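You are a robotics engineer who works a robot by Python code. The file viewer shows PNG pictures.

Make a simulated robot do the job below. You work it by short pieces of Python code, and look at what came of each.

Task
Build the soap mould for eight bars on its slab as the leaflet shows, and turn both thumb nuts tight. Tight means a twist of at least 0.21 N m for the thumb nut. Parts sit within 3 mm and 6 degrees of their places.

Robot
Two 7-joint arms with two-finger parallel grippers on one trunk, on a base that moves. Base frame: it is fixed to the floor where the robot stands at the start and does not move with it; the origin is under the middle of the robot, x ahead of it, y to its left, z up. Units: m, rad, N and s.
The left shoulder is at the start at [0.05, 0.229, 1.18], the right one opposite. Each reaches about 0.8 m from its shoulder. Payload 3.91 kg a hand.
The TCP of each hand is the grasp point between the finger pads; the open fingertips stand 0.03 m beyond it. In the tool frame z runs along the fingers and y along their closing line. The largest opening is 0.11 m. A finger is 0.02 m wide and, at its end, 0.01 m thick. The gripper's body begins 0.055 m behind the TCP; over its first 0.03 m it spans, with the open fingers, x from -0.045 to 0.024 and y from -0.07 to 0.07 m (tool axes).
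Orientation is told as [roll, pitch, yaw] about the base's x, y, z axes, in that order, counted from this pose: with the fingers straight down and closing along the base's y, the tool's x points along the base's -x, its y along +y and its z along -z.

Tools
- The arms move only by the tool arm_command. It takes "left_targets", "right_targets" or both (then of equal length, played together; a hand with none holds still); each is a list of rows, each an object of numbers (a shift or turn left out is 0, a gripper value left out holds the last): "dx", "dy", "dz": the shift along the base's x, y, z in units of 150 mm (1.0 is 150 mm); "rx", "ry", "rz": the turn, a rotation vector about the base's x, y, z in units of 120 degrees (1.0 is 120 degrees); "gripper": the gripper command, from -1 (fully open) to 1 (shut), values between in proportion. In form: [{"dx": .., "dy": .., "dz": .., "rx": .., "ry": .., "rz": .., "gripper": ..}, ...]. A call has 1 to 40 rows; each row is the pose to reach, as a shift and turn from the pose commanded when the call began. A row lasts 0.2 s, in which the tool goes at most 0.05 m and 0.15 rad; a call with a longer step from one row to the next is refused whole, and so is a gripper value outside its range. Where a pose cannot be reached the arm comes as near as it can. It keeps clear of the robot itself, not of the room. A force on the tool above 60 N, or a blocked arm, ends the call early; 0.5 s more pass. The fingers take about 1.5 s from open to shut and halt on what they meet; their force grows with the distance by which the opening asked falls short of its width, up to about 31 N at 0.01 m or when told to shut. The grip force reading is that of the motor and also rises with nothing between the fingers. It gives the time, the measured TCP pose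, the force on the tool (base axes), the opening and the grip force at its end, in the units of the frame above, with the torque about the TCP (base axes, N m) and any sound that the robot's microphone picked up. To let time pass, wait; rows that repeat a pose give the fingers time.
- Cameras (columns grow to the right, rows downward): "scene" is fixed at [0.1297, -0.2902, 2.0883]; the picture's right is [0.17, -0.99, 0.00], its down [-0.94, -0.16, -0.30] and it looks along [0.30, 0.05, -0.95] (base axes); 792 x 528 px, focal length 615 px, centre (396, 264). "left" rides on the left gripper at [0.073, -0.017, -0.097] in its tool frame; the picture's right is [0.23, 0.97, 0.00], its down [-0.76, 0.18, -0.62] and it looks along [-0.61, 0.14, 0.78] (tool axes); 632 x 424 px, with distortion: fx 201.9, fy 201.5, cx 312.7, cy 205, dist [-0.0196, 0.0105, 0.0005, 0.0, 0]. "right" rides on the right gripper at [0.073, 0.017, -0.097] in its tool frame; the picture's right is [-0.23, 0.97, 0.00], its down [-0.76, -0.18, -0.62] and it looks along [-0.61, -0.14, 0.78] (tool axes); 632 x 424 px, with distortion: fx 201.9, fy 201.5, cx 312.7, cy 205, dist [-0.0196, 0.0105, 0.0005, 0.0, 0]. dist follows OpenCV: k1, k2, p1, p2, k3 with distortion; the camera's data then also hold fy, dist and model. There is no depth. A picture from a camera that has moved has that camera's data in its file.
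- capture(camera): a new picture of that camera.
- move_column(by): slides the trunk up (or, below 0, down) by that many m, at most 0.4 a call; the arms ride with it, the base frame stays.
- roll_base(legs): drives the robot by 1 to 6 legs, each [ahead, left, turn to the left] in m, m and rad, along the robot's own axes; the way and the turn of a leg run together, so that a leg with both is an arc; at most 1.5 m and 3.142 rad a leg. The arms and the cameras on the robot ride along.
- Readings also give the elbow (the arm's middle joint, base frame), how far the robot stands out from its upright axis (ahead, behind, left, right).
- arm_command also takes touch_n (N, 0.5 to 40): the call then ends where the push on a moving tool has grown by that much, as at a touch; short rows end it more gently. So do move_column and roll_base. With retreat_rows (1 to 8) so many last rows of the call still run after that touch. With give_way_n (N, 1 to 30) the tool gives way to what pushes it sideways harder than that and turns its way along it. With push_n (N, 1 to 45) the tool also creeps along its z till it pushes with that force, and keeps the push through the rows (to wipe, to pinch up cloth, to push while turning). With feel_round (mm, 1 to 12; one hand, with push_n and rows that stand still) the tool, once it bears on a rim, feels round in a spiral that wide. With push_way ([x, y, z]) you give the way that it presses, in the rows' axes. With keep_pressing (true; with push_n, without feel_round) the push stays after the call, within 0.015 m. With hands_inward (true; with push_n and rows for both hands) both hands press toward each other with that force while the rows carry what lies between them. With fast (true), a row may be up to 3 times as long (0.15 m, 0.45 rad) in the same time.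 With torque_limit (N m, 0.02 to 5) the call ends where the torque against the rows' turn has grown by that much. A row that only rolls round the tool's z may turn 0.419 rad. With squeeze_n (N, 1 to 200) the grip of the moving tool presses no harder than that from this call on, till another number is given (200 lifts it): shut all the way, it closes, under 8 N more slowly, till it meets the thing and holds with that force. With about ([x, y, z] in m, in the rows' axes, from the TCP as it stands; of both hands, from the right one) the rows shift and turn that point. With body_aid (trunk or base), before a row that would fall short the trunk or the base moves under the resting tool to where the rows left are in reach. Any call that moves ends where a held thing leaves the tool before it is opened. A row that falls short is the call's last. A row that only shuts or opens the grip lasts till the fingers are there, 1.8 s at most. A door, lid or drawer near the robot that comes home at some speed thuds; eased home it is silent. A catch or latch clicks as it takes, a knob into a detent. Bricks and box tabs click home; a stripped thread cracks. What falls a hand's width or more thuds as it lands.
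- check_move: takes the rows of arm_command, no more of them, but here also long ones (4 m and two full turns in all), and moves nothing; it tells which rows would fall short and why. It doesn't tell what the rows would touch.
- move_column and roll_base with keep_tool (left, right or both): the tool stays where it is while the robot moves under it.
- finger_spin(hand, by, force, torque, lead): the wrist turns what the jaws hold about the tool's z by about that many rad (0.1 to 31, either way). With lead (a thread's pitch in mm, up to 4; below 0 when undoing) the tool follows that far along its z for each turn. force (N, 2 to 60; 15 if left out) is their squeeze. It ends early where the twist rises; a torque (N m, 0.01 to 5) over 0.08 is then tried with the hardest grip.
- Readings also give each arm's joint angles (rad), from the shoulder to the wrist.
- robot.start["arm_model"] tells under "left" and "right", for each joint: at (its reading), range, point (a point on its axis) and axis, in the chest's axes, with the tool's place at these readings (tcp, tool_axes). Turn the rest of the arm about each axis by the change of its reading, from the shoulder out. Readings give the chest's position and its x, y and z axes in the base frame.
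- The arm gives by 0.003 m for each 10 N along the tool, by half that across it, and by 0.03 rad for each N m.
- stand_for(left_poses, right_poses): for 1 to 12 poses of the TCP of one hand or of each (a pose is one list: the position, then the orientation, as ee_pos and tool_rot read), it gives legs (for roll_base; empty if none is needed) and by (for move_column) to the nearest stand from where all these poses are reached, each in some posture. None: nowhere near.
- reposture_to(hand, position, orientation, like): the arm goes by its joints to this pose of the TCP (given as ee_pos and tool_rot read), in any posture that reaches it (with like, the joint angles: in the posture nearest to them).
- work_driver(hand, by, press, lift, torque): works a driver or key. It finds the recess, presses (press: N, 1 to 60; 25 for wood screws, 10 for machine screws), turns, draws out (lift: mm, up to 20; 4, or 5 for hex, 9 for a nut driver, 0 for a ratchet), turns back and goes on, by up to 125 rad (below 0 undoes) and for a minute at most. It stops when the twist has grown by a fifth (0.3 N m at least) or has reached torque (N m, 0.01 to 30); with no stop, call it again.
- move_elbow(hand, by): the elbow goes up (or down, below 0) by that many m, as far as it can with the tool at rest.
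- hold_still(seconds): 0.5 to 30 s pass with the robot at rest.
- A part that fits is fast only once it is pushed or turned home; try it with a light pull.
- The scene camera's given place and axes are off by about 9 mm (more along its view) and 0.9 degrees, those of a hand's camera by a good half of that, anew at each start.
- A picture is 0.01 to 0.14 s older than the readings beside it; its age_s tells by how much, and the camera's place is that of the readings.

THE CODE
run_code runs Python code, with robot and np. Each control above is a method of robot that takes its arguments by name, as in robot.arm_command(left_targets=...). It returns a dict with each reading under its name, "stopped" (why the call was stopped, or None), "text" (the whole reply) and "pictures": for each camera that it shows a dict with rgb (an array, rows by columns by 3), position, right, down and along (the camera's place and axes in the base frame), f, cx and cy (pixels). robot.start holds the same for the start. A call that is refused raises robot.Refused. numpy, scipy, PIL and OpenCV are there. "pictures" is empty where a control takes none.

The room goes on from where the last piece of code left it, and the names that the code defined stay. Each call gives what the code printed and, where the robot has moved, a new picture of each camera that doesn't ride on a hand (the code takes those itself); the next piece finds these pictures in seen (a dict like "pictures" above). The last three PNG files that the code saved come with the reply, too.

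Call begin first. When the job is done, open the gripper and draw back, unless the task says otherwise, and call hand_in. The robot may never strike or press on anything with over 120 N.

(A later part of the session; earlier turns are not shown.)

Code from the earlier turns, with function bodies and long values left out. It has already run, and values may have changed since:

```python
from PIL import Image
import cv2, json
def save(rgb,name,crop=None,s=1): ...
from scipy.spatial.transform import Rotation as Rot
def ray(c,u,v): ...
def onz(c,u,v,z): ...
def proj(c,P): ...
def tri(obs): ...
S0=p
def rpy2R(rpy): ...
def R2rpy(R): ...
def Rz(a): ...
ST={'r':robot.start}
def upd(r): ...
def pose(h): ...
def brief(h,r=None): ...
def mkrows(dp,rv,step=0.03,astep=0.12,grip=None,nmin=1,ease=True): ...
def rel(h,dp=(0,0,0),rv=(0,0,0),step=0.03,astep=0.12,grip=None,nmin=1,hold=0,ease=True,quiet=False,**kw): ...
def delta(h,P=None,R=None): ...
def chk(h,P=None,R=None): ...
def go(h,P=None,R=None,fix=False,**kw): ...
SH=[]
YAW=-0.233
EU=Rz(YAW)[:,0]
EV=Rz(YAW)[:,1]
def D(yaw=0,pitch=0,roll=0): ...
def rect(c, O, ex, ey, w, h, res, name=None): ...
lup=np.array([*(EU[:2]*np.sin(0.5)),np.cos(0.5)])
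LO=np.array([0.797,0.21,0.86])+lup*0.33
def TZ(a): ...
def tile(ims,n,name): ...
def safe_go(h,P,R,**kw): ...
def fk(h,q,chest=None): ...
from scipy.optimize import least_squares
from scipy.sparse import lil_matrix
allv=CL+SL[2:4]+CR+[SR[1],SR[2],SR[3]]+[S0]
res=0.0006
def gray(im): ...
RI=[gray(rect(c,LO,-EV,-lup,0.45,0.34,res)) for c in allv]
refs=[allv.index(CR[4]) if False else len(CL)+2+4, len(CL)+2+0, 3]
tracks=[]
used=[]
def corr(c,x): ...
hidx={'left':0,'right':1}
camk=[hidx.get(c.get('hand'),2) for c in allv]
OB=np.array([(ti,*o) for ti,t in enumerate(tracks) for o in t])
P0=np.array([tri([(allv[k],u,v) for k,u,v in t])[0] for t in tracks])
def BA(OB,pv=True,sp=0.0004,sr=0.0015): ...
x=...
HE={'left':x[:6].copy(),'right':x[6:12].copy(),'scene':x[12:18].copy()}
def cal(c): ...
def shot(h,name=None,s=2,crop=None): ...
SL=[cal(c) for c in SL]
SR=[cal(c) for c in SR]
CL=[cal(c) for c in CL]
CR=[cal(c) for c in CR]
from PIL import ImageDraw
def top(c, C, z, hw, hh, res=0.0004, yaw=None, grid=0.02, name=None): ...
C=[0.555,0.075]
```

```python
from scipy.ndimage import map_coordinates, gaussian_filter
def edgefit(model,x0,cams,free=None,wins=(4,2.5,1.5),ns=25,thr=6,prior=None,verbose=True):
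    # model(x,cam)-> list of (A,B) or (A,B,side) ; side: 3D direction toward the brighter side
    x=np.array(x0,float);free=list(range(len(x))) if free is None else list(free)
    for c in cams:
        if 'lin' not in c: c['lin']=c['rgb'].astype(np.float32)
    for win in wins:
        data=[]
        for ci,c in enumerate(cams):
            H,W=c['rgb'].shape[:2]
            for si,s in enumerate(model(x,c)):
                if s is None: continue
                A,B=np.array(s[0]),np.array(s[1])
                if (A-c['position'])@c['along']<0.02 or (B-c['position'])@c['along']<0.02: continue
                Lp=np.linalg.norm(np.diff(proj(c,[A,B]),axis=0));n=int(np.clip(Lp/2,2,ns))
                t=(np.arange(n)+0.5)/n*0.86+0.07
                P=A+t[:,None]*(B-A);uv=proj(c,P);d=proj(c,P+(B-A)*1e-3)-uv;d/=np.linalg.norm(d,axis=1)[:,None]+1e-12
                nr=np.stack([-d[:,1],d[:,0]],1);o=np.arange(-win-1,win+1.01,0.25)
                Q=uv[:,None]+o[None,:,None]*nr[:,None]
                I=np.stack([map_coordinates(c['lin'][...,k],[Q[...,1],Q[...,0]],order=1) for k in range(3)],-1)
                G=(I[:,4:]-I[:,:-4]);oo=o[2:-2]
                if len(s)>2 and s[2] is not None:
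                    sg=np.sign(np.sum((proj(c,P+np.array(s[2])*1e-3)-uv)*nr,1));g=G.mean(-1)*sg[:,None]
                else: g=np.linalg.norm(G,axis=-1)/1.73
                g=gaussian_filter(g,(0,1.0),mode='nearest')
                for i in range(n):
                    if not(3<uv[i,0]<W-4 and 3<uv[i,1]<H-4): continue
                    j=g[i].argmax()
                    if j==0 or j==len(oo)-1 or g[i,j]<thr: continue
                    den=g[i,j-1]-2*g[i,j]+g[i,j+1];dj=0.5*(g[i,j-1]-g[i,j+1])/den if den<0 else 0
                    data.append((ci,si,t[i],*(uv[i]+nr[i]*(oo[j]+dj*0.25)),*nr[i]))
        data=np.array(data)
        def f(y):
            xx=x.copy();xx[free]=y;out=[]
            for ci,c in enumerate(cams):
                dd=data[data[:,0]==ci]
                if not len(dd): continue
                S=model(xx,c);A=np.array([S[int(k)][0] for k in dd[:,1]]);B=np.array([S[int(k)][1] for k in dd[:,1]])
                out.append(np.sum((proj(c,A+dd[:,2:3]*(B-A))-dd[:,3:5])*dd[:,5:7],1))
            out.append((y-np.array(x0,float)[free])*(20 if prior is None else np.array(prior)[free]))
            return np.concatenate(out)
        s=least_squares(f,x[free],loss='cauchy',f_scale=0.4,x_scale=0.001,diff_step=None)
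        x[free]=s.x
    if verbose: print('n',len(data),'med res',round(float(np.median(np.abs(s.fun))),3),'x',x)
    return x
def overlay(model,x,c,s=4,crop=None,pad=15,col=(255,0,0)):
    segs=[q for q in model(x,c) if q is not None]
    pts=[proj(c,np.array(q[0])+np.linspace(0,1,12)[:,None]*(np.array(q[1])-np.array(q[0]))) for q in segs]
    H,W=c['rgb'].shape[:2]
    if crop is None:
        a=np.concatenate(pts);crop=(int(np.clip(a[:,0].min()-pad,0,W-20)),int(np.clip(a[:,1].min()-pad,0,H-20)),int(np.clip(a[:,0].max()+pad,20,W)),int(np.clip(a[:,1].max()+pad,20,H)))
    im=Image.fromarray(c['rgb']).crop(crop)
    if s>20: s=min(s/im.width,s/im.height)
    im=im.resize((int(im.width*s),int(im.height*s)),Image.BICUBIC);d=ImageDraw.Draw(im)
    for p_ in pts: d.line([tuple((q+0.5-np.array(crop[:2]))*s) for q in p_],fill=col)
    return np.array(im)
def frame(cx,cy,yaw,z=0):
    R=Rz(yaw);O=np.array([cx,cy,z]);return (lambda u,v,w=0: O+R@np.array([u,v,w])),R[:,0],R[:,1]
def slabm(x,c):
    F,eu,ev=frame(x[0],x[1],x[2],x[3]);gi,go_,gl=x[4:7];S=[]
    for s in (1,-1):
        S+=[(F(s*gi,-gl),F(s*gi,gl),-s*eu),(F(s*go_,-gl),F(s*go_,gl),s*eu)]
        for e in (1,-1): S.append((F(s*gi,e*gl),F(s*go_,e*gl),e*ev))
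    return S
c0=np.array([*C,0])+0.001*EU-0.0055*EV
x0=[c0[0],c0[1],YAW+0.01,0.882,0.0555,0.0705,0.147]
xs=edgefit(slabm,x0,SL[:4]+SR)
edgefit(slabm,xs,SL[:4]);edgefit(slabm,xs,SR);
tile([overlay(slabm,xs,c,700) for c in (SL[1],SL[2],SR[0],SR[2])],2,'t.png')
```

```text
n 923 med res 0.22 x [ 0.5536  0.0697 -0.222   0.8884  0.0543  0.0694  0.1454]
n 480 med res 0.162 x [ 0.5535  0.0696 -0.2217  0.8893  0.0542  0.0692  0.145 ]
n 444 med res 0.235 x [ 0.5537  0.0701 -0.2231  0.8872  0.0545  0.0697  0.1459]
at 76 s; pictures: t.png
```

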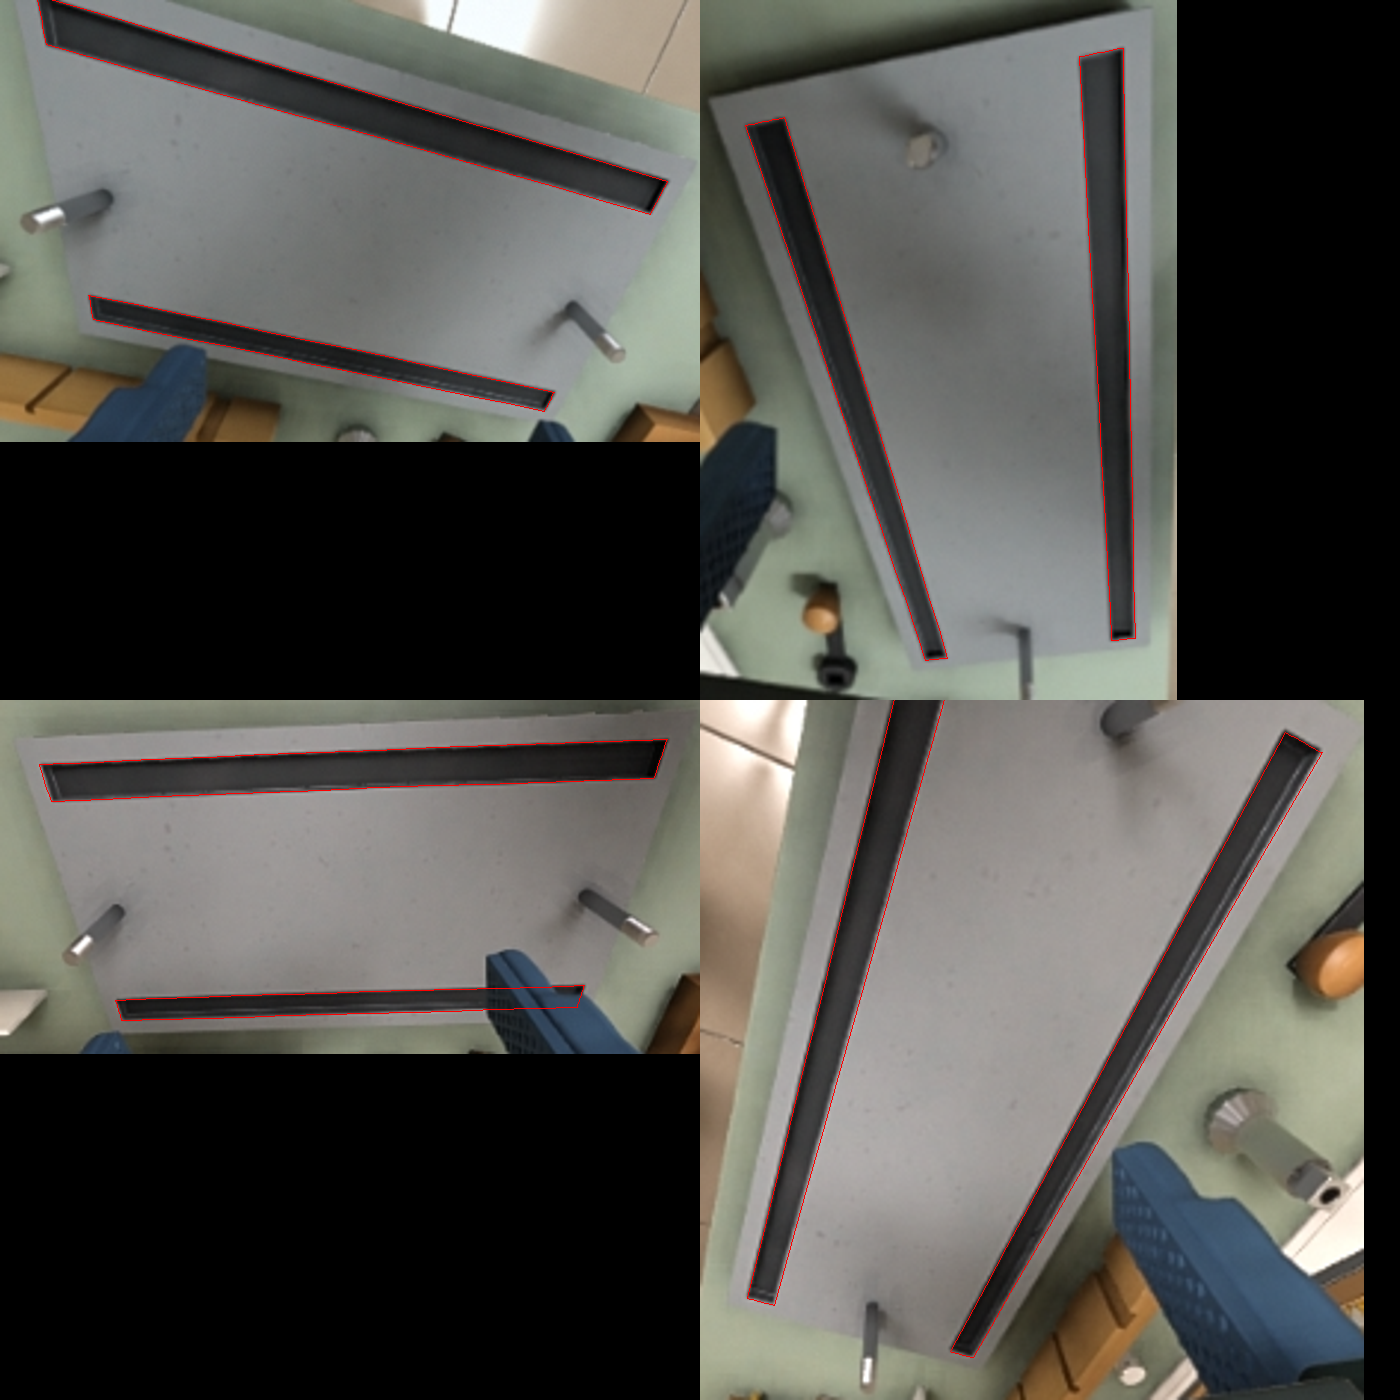

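```python
YAW=-0.2222;EU=Rz(YAW)[:,0];EV=Rz(YAW)[:,1]
SC=np.array([0.5536,0.0697,0]);ZS=0.8884
def W(u,v,z): return SC+u*EU+v*EV+np.array([0,0,z])
def UV(P): P=np.array(P)-SC; return np.array([P@EU,P@EV,P[2]])
def zoom(c,crop,s=6,step=10):
    im=Image.fromarray(c['rgb']).crop(crop);im=im.resize((im.width*s,im.height*s),Image.BICUBIC);d=ImageDraw.Draw(im)
    for u in range((crop[0]//step+1)*step,crop[2],step):
        X=(u+0.5-crop[0])*s;d.line([X,0,X,6],fill=(255,0,0));d.text((X-8,7),str(u),fill=(255,0,0))
        for v in range((crop[1]//step+1)*step,crop[3],step):
            Y=(v+0.5-crop[1])*s;d.line([X-1,Y,X+1,Y],fill=(255,0,0));d.line([X,Y-1,X,Y+1],fill=(255,0,0))
    for v in range((crop[1]//step+1)*step,crop[3],step):
        Y=(v+0.5-crop[1])*s;d.line([0,Y,6,Y],fill=(255,0,0));d.text((8,Y-5),str(v),fill=(255,0,0))
    return np.array(im)
Image.fromarray(zoom(SR[3],(215,30,495,230),5)).save('a.png')
Image.fromarray(zoom(SR[1],(20,0,300,230),5)).save('b.png')
Image.fromarray(zoom(CL[0],(70,0,340,110),5)).save('c.png')
```

```text
at 76 s; pictures: a.png, b.png, c.png
```

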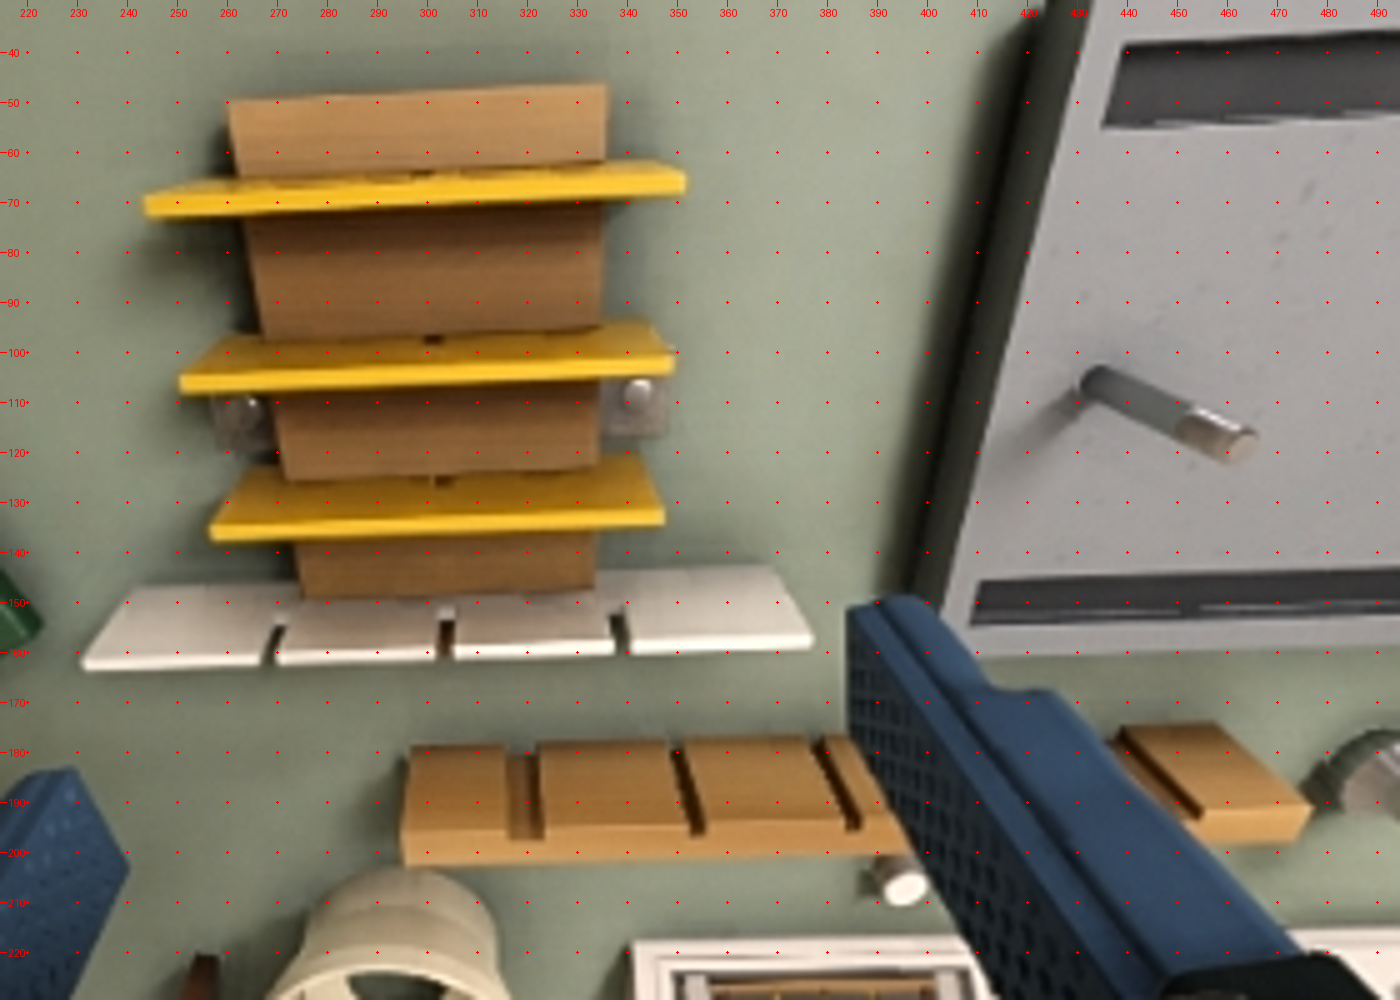

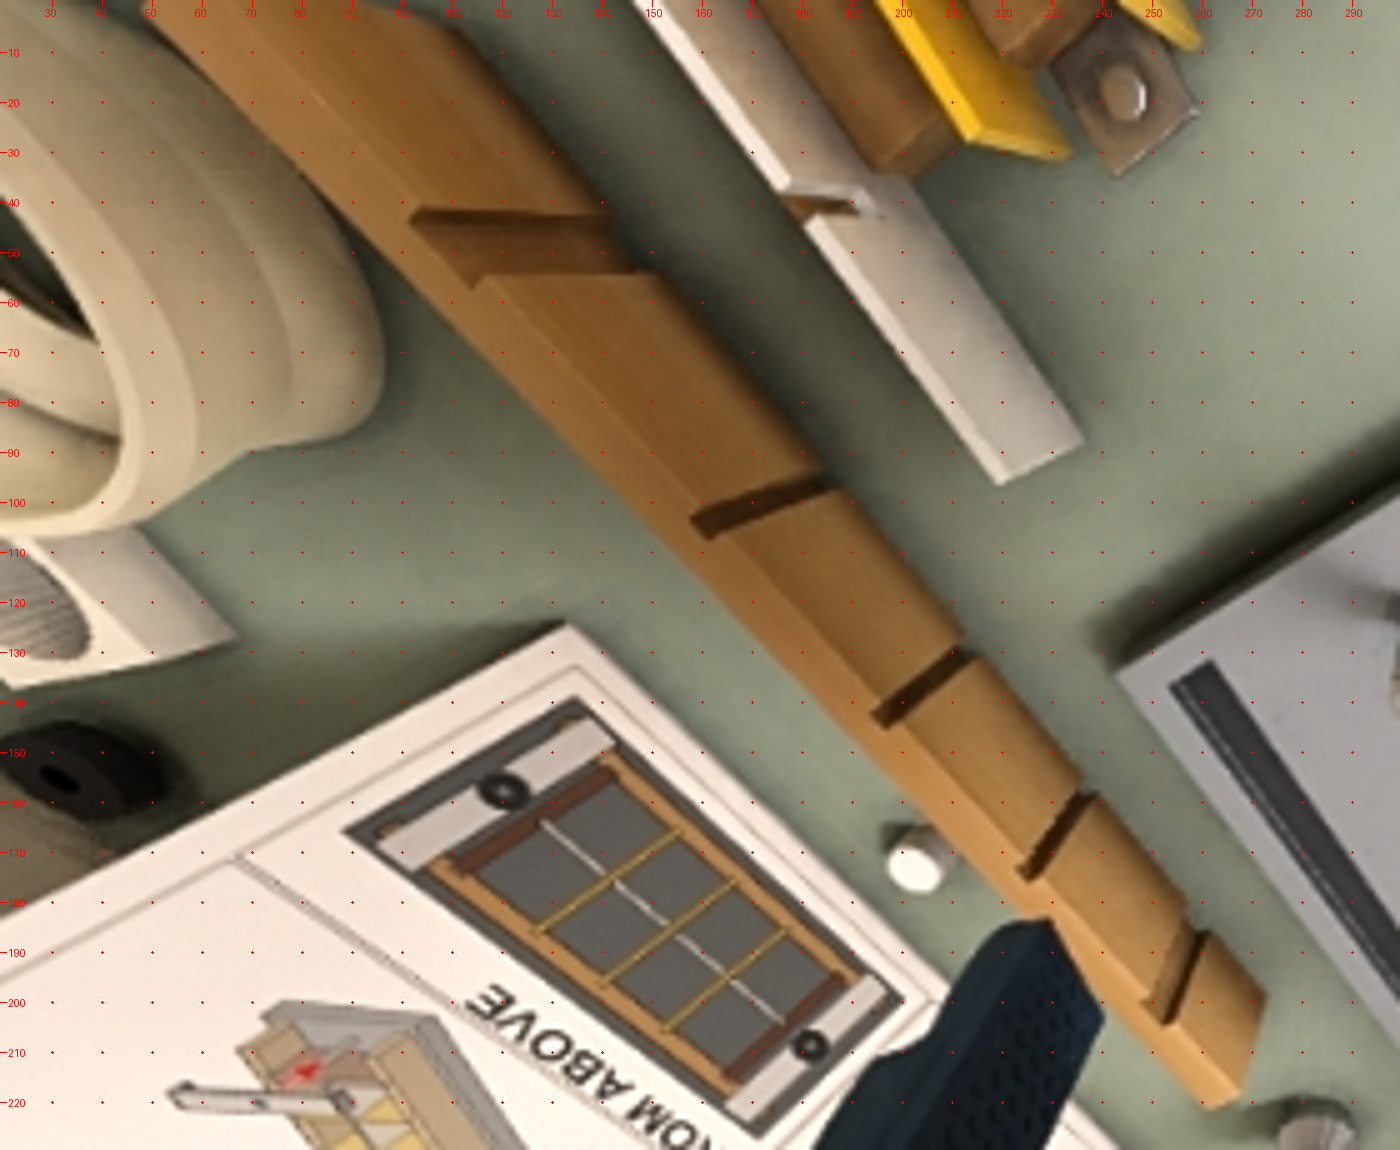

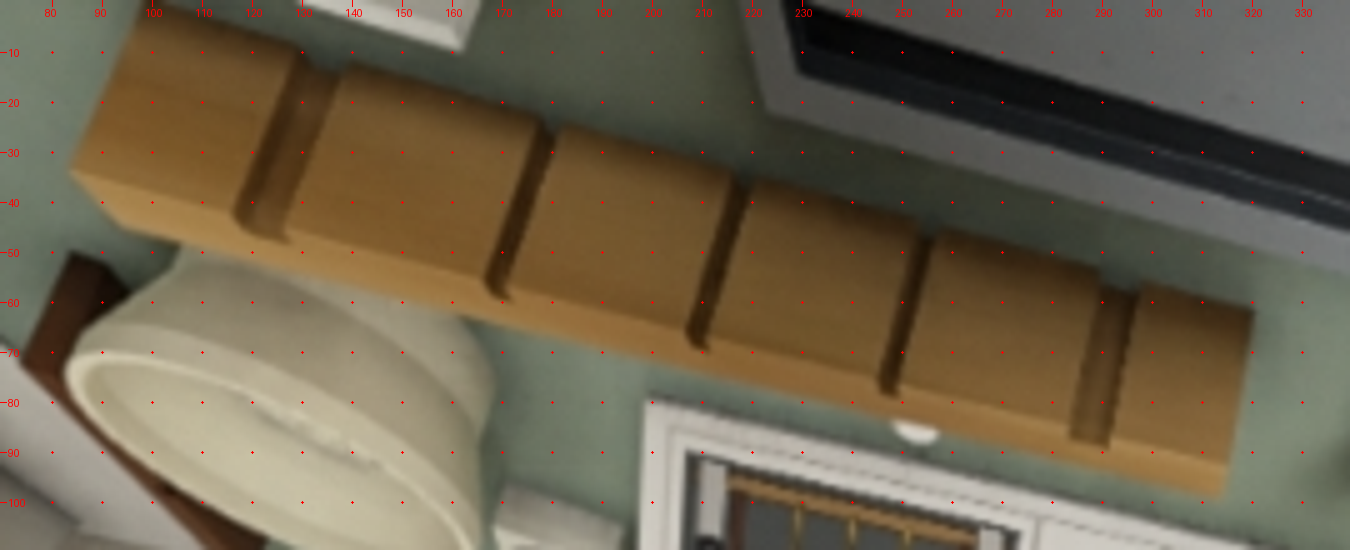

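```python
def boxsegs(F,eu,ev,hu,hv,z0,z1,c,bottom=True,sil_only=False):
    # box with half sizes hu,hv ; returns visible edges (fixed order, None if hidden)
    ez=np.array([0,0,1.]);cp=c['position'];S=[]
    vis={}
    for s in (1,-1):
        vis['u',s]=(cp-F(s*hu,0,z1))@eu*s>0;vis['v',s]=(cp-F(0,s*hv,z1))@ev*s>0
    return_=lambda a,b,A,B:(A,B) if ((a!=b) or (a and b and not sil_only)) else None
    key=('vis',round(hu,2),round(hv,2),tuple(np.round(F(0,0,0),1)))
    vis=c.setdefault('viscache',{}).setdefault(FITID[0],{}).setdefault('k',vis)
    for s in (1,-1):
        S.append(return_(True,vis['u',s],F(s*hu,-hv,z1),F(s*hu,hv,z1)))
        S.append(return_(True,vis['v',s],F(-hu,s*hv,z1),F(hu,s*hv,z1)))
        S.append(return_(False,vis['u',s],F(s*hu,-hv,z0),F(s*hu,hv,z0)) if bottom else None)
        S.append(return_(False,vis['v',s],F(-hu,s*hv,z0),F(hu,s*hv,z0)) if bottom else None)
        for e in (1,-1): S.append(return_(vis['u',s],vis['v',e],F(s*hu,e*hv,z0),F(s*hu,e*hv,z1)))
    return S
FITID=[0]
def boxm(x,c):
    F,eu,ev=frame(x[0],x[1],x[2]);return boxsegs(F,eu,ev,x[3],x[4],x[5],x[6],c)
def fit(model,x0,cams,**k):
    FITID[0]+=1;return edgefit(model,x0,cams,**k)
a=tri([(SR[3],476.5,191),(SR[1],267.5,218),(CL[0],315,93)]);b=tri([(SR[3],294.5,195.5),(CL[0],83.5,34)]);c_=tri([(SR[3],457,174),(SR[1],272.5,199),(CL[0],320,61)])
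print(UV(a[0]),UV(b[0]),UV(c_[0]),a[1],b[1],c_[1])
print('white',UV(tri([(SR[3],377,158.5),(SR[1],219.5,96.5),(CL[0],162,10)])[0]),UV(tri([(SR[3],369,142.5),(SR[1],236.5,88)])[0]))
print('yel',UV(tri([(SR[3],347.5,134),(SR[1],213,28.5)])[0]),UV(tri([(SR[3],343,120.5),(SR[1],234,30.5)])[0]))
```

```text
[ 0.1224 -0.034   0.9135] [ 0.1221 -0.324   0.9131] [ 0.1223 -0.0343  0.8593] [0.0004 0.0006 0.001 ] [0.0003 0.0003] [0.0001 0.002  0.0019]
white [ 0.0604 -0.2021  0.916 ] [ 0.0583 -0.2016  0.8614]
yel [ 0.0251 -0.2458  0.9156] [ 0.0218 -0.2457  0.8637]
at 76 s; pictures: none, as the robot has not moved
```

```python
def show(x): 
    q=UV([x[0],x[1],0]);print('  uv',q[:2],'yaw-YAW',round(x[2]-YAW,4),'rest',np.array(x[3:]))
def X0(u,v,yaw,*rest):
    P=W(u,v,0);return [P[0],P[1],YAW+yaw,*rest]
camsA=[SL[0],SL[1],SL[2],SR[0],SR[1],SR[3],CL[0],CR[0]]
xA=fit(boxm,X0(0.129,-0.179,0,0.007,0.145,0.860,0.9135),camsA);show(xA)
xW=fit(boxm,X0(0.059,-0.298,0,0.0017,0.096,0.861,0.915),[SL[0],SL[1],SR[0],SR[1],SR[3]],wins=(3,2,1.2));show(xW)
tile([overlay(boxm,xA,c,700) for c in (SL[1],SR[1],SR[3],CL[0])]+[overlay(boxm,xW,c,700) for c in (SR[0],SR[3])],2,'t.png')
```

```text
n 677 med res 0.401 x [ 0.6403 -0.133  -0.2184  0.007   0.1453  0.8599  0.9142]
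  uv [ 0.1293 -0.1786] yaw-YAW 0.0038 rest [0.007  0.1453 0.8599 0.9142]
n 365 med res 0.243 x [ 0.5457 -0.2381 -0.2291  0.      0.1004  0.8586  0.9188]
  uv [ 0.0601 -0.302 ] yaw-YAW -0.0069 rest [0.     0.1004 0.8586 0.9188]
at 76 s; pictures: t.png
```

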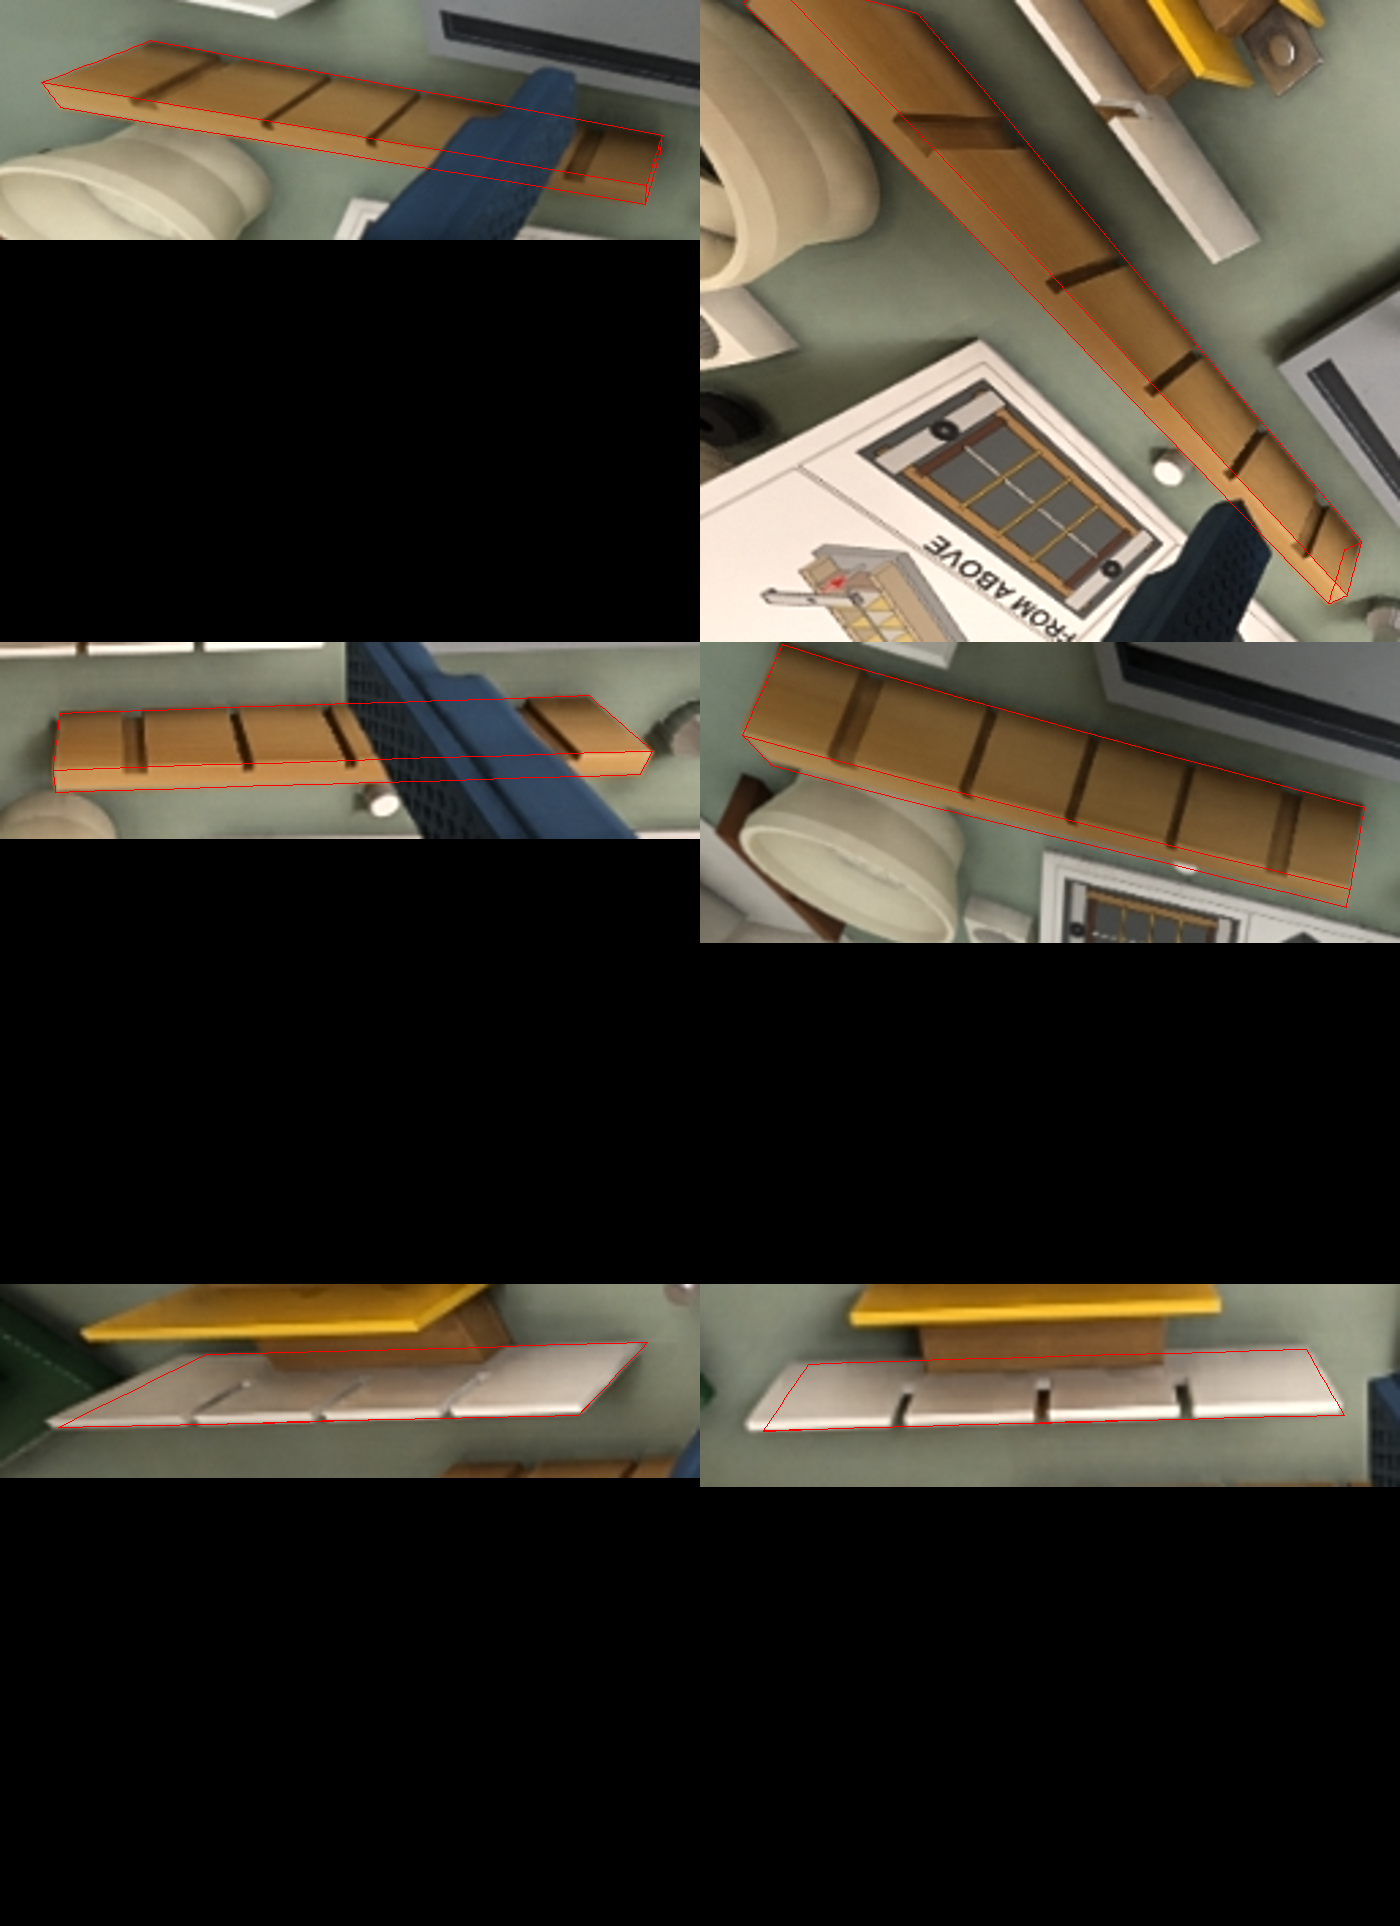

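```python
go('right',[0.42,-0.25,1.12],D(yaw=0.22))
r=upd(robot.roll_base(legs=[[0,0,-0.222],[0.13,0.08,0]]))
print(r['text'])
```

```text
right t 78.0 pos [0.4206, -0.252, 1.1192] rot [0.003, 0.0, -0.005] F [-0.8, -1.0, 0.4] T [0.04, 0.0, 0.01] w 0.1098 gf 0.1 stop None
clock: 80.5
left_ee_pos: [0.6267, 0.2681, 1.1391]
left_tool_rot: [-0.003, 0.002, -0.457]
left_wrist_force: [-0.7, -0.1, -0.2]
left_torque: [0.03, -0.03, -0.02]
left_width: 0.1099
left_gripper_force: 0.0
left_joint angles: [1.827, 1.098, -1.403, 1.794, 1.787, -1.927, 0.511]
left_elbow: [0.4538, 0.4876, 1.2192]
right_ee_pos: [0.5006, -0.2893, 1.12]
right_tool_rot: [0.003, 0.001, -0.226]
right_wrist_force: [-0.4, -0.8, -0.5]
right_torque: [-0.03, 0.0, 0.02]
right_width: 0.1098
right_gripper_force: 0.1
right_joint angles: [1.777, 0.965, -1.398, 1.868, 1.794, -1.857, 0.953]
right_elbow: [0.2731, -0.4654, 1.2225]
trunk travel left (down, up): [-0.397, 0.106]
robot x, y, heading: [0.1424, 0.0486, -0.222]
stands out: [0.47, 0.295, 0.561, 0.538]
chest position: [0.1447, 0.0494, 1.1773]
chest axes: [[0.9753, -0.2207, -0.0003], [0.2207, 0.9753, -0.0003], [0.0004, 0.0002, 1.0]]
at 80 s; pictures: scene
```

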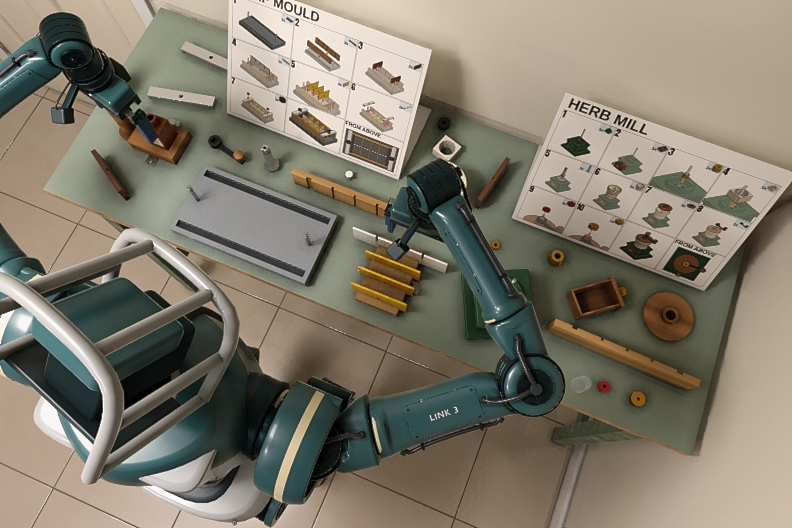

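```python
def G(w): return float(np.clip(1-2*w/0.11,-1,1))
def grip(h,w,hold=3,**kw):
    r=upd(robot.arm_command(**{h+'_targets':[{'gripper':G(w)}]*hold},**kw));brief(h);return r
def uvp(h):
    P,R=pose(h);e=R2rpy(R);print('  uvz',UV(P),'rpy',e-np.array([0,0,YAW]))
safe_go('right',W(0.129,-0.179,1.04),D(yaw=np.pi/2),grip=G(0.045),hold=1);uvp('right')
a1=shot('right','a.png')
safe_go('right',W(0.129,-0.179,0.975),D(yaw=np.pi/2),hold=1,fix=True);uvp('right')
a2=shot('right','b.png')
print(ST['r']['right_joint angles'])
xA2=fit(boxm,xA,[a1,a2],free=[0,1,2]);show(xA2)
xs2=fit(slabm,xs,[a1,a2],free=[0,1,2]);show(xs2)
tile([overlay(boxm,xA,c,700) for c in (a1,a2)]+[overlay(slabm,xs,c,700) for c in (a1,a2)],2,'t.png')
```

```text
right t 84.2 pos [0.639, -0.1326, 1.0413] rot [0.003, -0.002, 1.347] F [0.4, 0.2, -0.2] T [-0.03, -0.01, 0.02] w 0.0448 gf 0.1 stop None
  uvz [ 0.1279 -0.1785  1.0413] rpy [ 0.003  -0.002   1.5692]
right t 85.6 pos [0.6416, -0.1328, 0.973] rot [0.001, 0.005, 1.349] F [-0.1, 0.3, 0.0] T [0.0, 0.02, 0.04] w 0.0448 gf 0.0 stop None
right t 86.2 pos [0.6391, -0.1344, 0.9743] rot [-0.006, -0.006, 1.348] F [0.0, 0.0, -0.3] T [0.01, -0.01, 0.01] w 0.0448 gf 0.1 stop None
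  uvz [ 0.1284 -0.1802  0.9743] rpy [-0.006  -0.006   1.5702]
[1.497, 0.347, -1.503, 1.37, 1.494, -1.592, -0.55]
n 140 med res 0.584 x [ 0.6412 -0.131  -0.2226  0.007   0.1453  0.8599  0.9142]
  uv [ 0.1297 -0.1764] yaw-YAW -0.0004 rest [0.007  0.1453 0.8599 0.9142]
n 110 med res 0.348 x [ 0.5544  0.0698 -0.2198  0.8884  0.0543  0.0694  0.1454]
  uv [0.0008 0.0003] yaw-YAW 0.0024 rest [0.8884 0.0543 0.0694 0.1454]
at 86 s; pictures: scene, a.png, b.png, t.png
```

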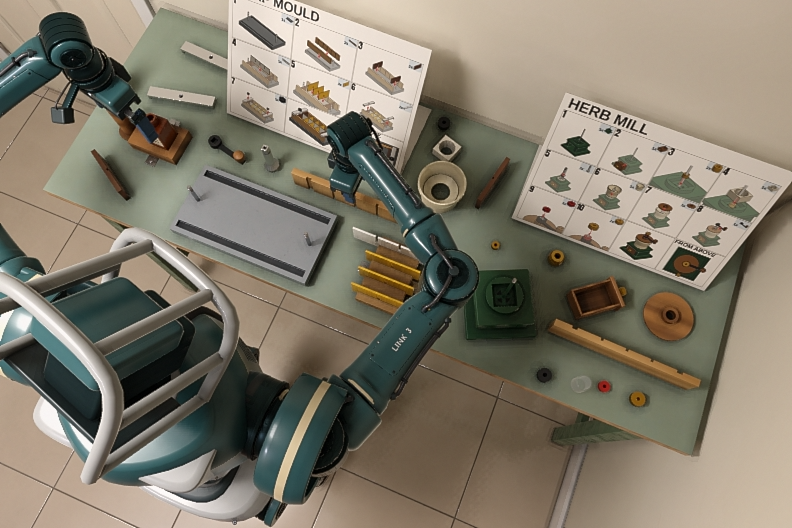

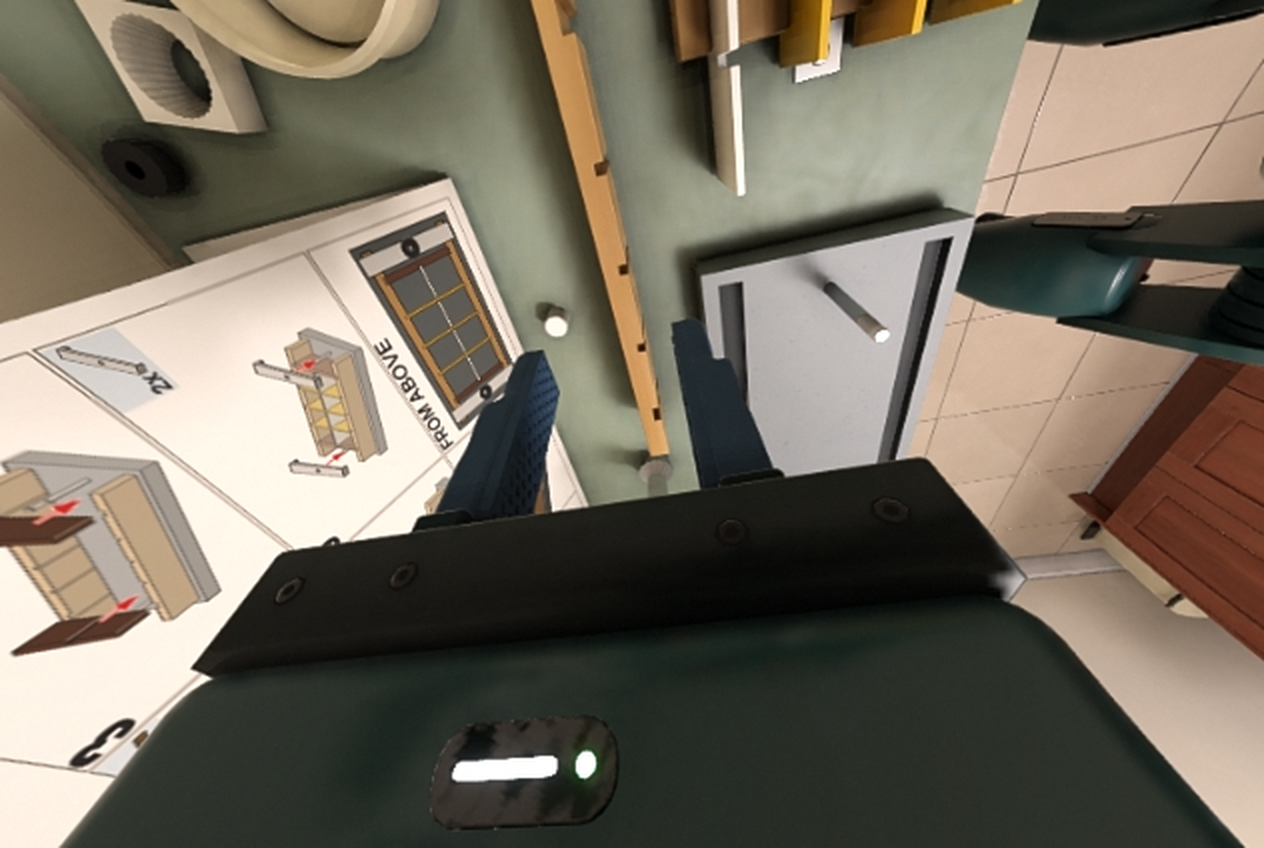

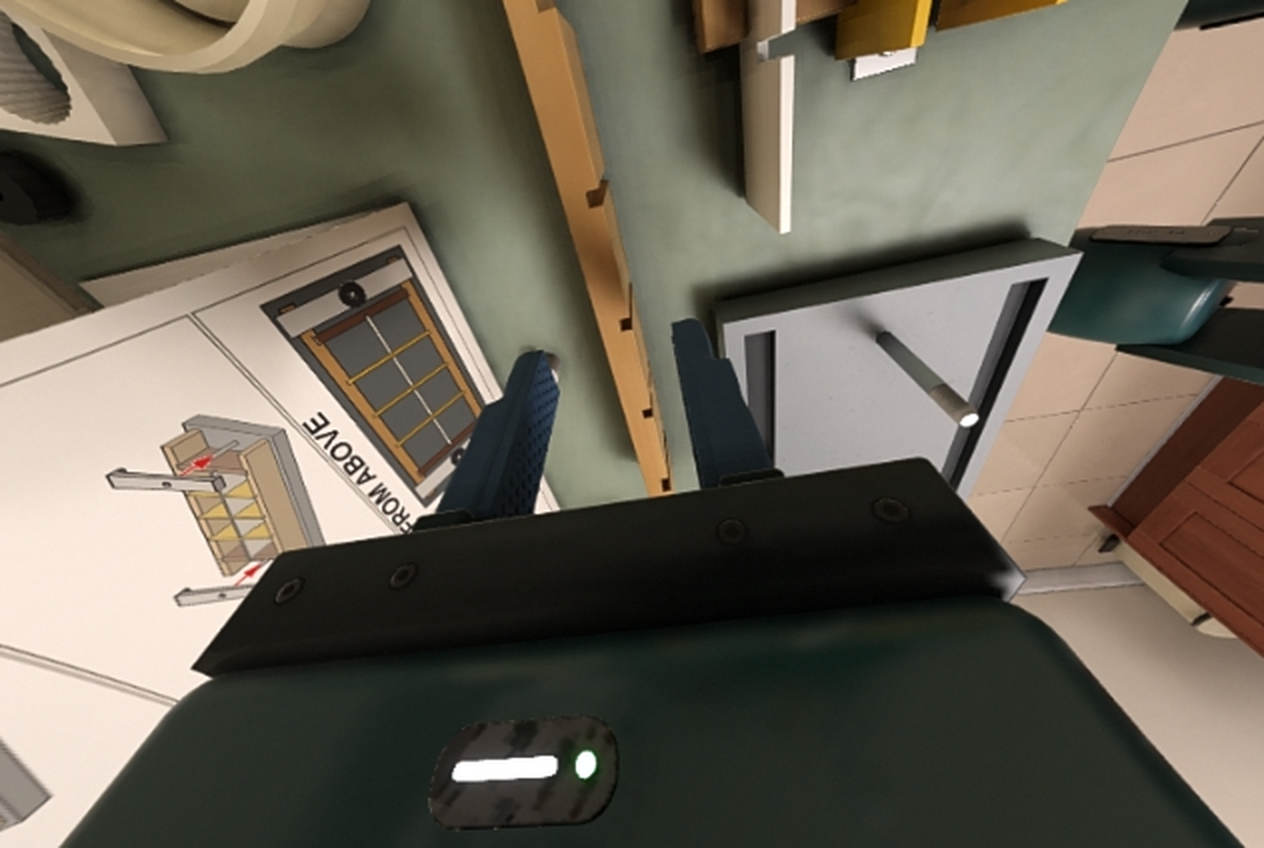

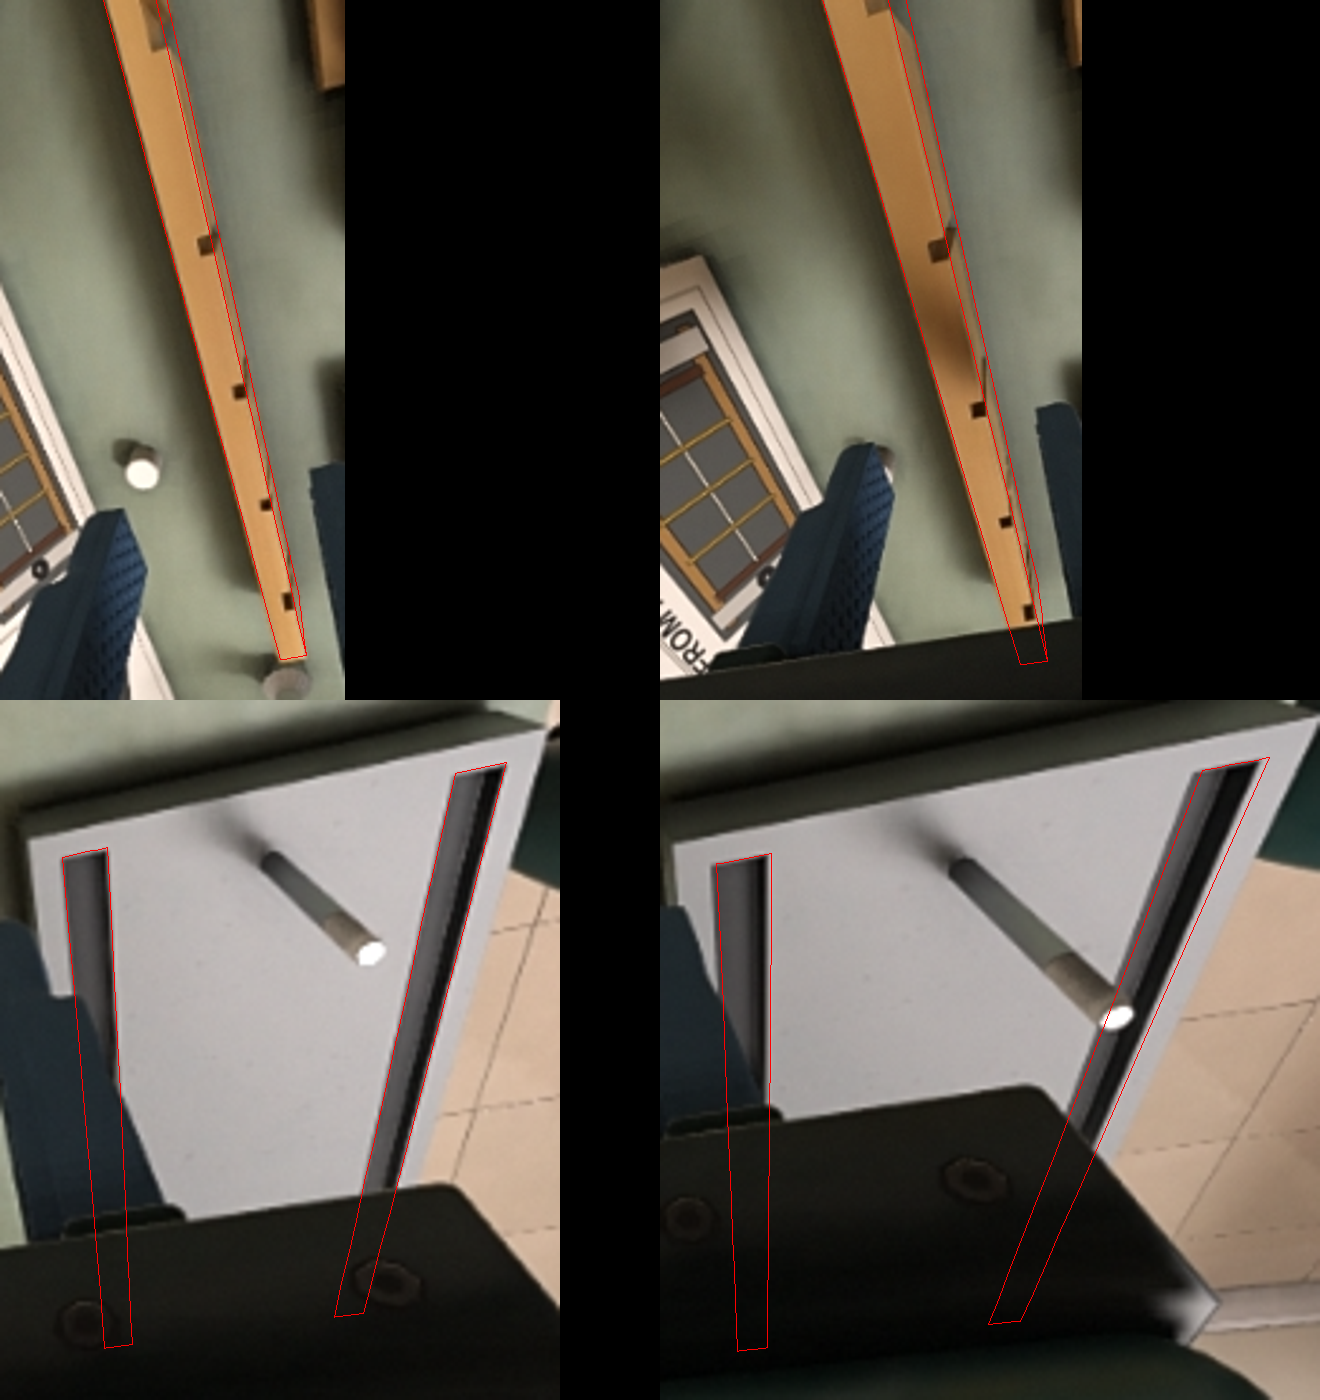

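```python
def still(t=0.5,h=None):
    r=upd(robot.hold_still(seconds=t))
    if h: uvp(h)
    return r
for i in range(3): still(0.5,'right')
print(ST['r']['text'])
rel('right',(0,0,0.01),quiet=True);uvp('right')
for i in range(3): still(0.5,'right')
rel('right',EU*0.001,quiet=True);uvp('right')
for i in range(2): still(0.5,'right')
rel('right',EV*0.001,quiet=True);uvp('right')
for i in range(2): still(0.5,'right')
rel('right',(0,0,-0.01),quiet=True);uvp('right')
for i in range(2): still(0.5,'right')
```

```text
uvz [ 0.1284 -0.1802  0.9742] rpy [-0.004  -0.006   1.5702]
  uvz [ 0.1284 -0.1801  0.9742] rpy [-0.004  -0.006   1.5702]
  uvz [ 0.1284 -0.1801  0.9742] rpy [-0.004  -0.006   1.5702]
clock: 87.7
left_ee_pos: [0.627, 0.2682, 1.1394]
left_tool_rot: [-0.001, 0.002, -0.457]
left_wrist_force: [-0.4, -0.2, 0.4]
left_mean force: [0.21, -0.11, -0.26]
left_torque: [0.01, 0.0, 0.02]
left_width: 0.1099
left_gripper_force: 0.0
left_joint angles: [1.826, 1.1, -1.403, 1.796, 1.785, -1.925, 0.511]
left_elbow: [0.4506, 0.4866, 1.2235]
right_ee_pos: [0.6391, -0.1343, 0.9742]
right_tool_rot: [-0.004, -0.006, 1.348]
right_wrist_force: [0.3, -0.2, -0.3]
right_mean force: [0.21, 0.07, -0.08]
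right_torque: [0.0, -0.02, 0.01]
right_width: 0.0448
right_gripper_force: 0.1
right_joint angles: [1.497, 0.347, -1.503, 1.37, 1.494, -1.592, -0.55]
right_elbow: [0.415, -0.3369, 1.1564]
trunk travel left (down, up): [-0.397, 0.106]
robot x, y, heading: [0.1429, 0.0488, -0.222]
stands out: [0.578, 0.295, 0.561, 0.379]
chest position: [0.1453, 0.0489, 1.1783]
chest axes: [[0.9753, -0.2207, 0.0], [0.2207, 0.9753, 0.0], [0.0, 0.0, 1.0]]
  uvz [ 0.1272 -0.1801  0.9858] rpy [-0.006  -0.006   1.5702]
  uvz [ 0.1275 -0.18    0.9857] rpy [-0.006  -0.006   1.5702]
  uvz [ 0.1275 -0.1799  0.9855] rpy [-0.004  -0.006   1.5702]
  uvz [ 0.1275 -0.1798  0.9856] rpy [-0.004  -0.006   1.5702]
  uvz [ 0.1302 -0.1797  0.9857] rpy [-0.004  -0.006   1.5702]
  uvz [ 0.1302 -0.1796  0.9857] rpy [-0.004  -0.006   1.5702]
  uvz [ 0.1302 -0.1796  0.9857] rpy [-0.004  -0.006   1.5702]
  uvz [ 0.1288 -0.1787  0.9855] rpy [-0.006  -0.006   1.5702]
  uvz [ 0.1287 -0.1785  0.9855] rpy [-0.004  -0.006   1.5702]
  uvz [ 0.1287 -0.1785  0.9855] rpy [-0.004  -0.006   1.5702]
  uvz [ 0.1308 -0.1792  0.9771] rpy [-0.004  -0.006   1.5702]
  uvz [ 0.1305 -0.1788  0.9771] rpy [-0.004  -0.006   1.5702]
  uvz [ 0.1306 -0.1788  0.9772] rpy [-0.004  -0.006   1.5702]
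at 95 s; pictures: scene
```

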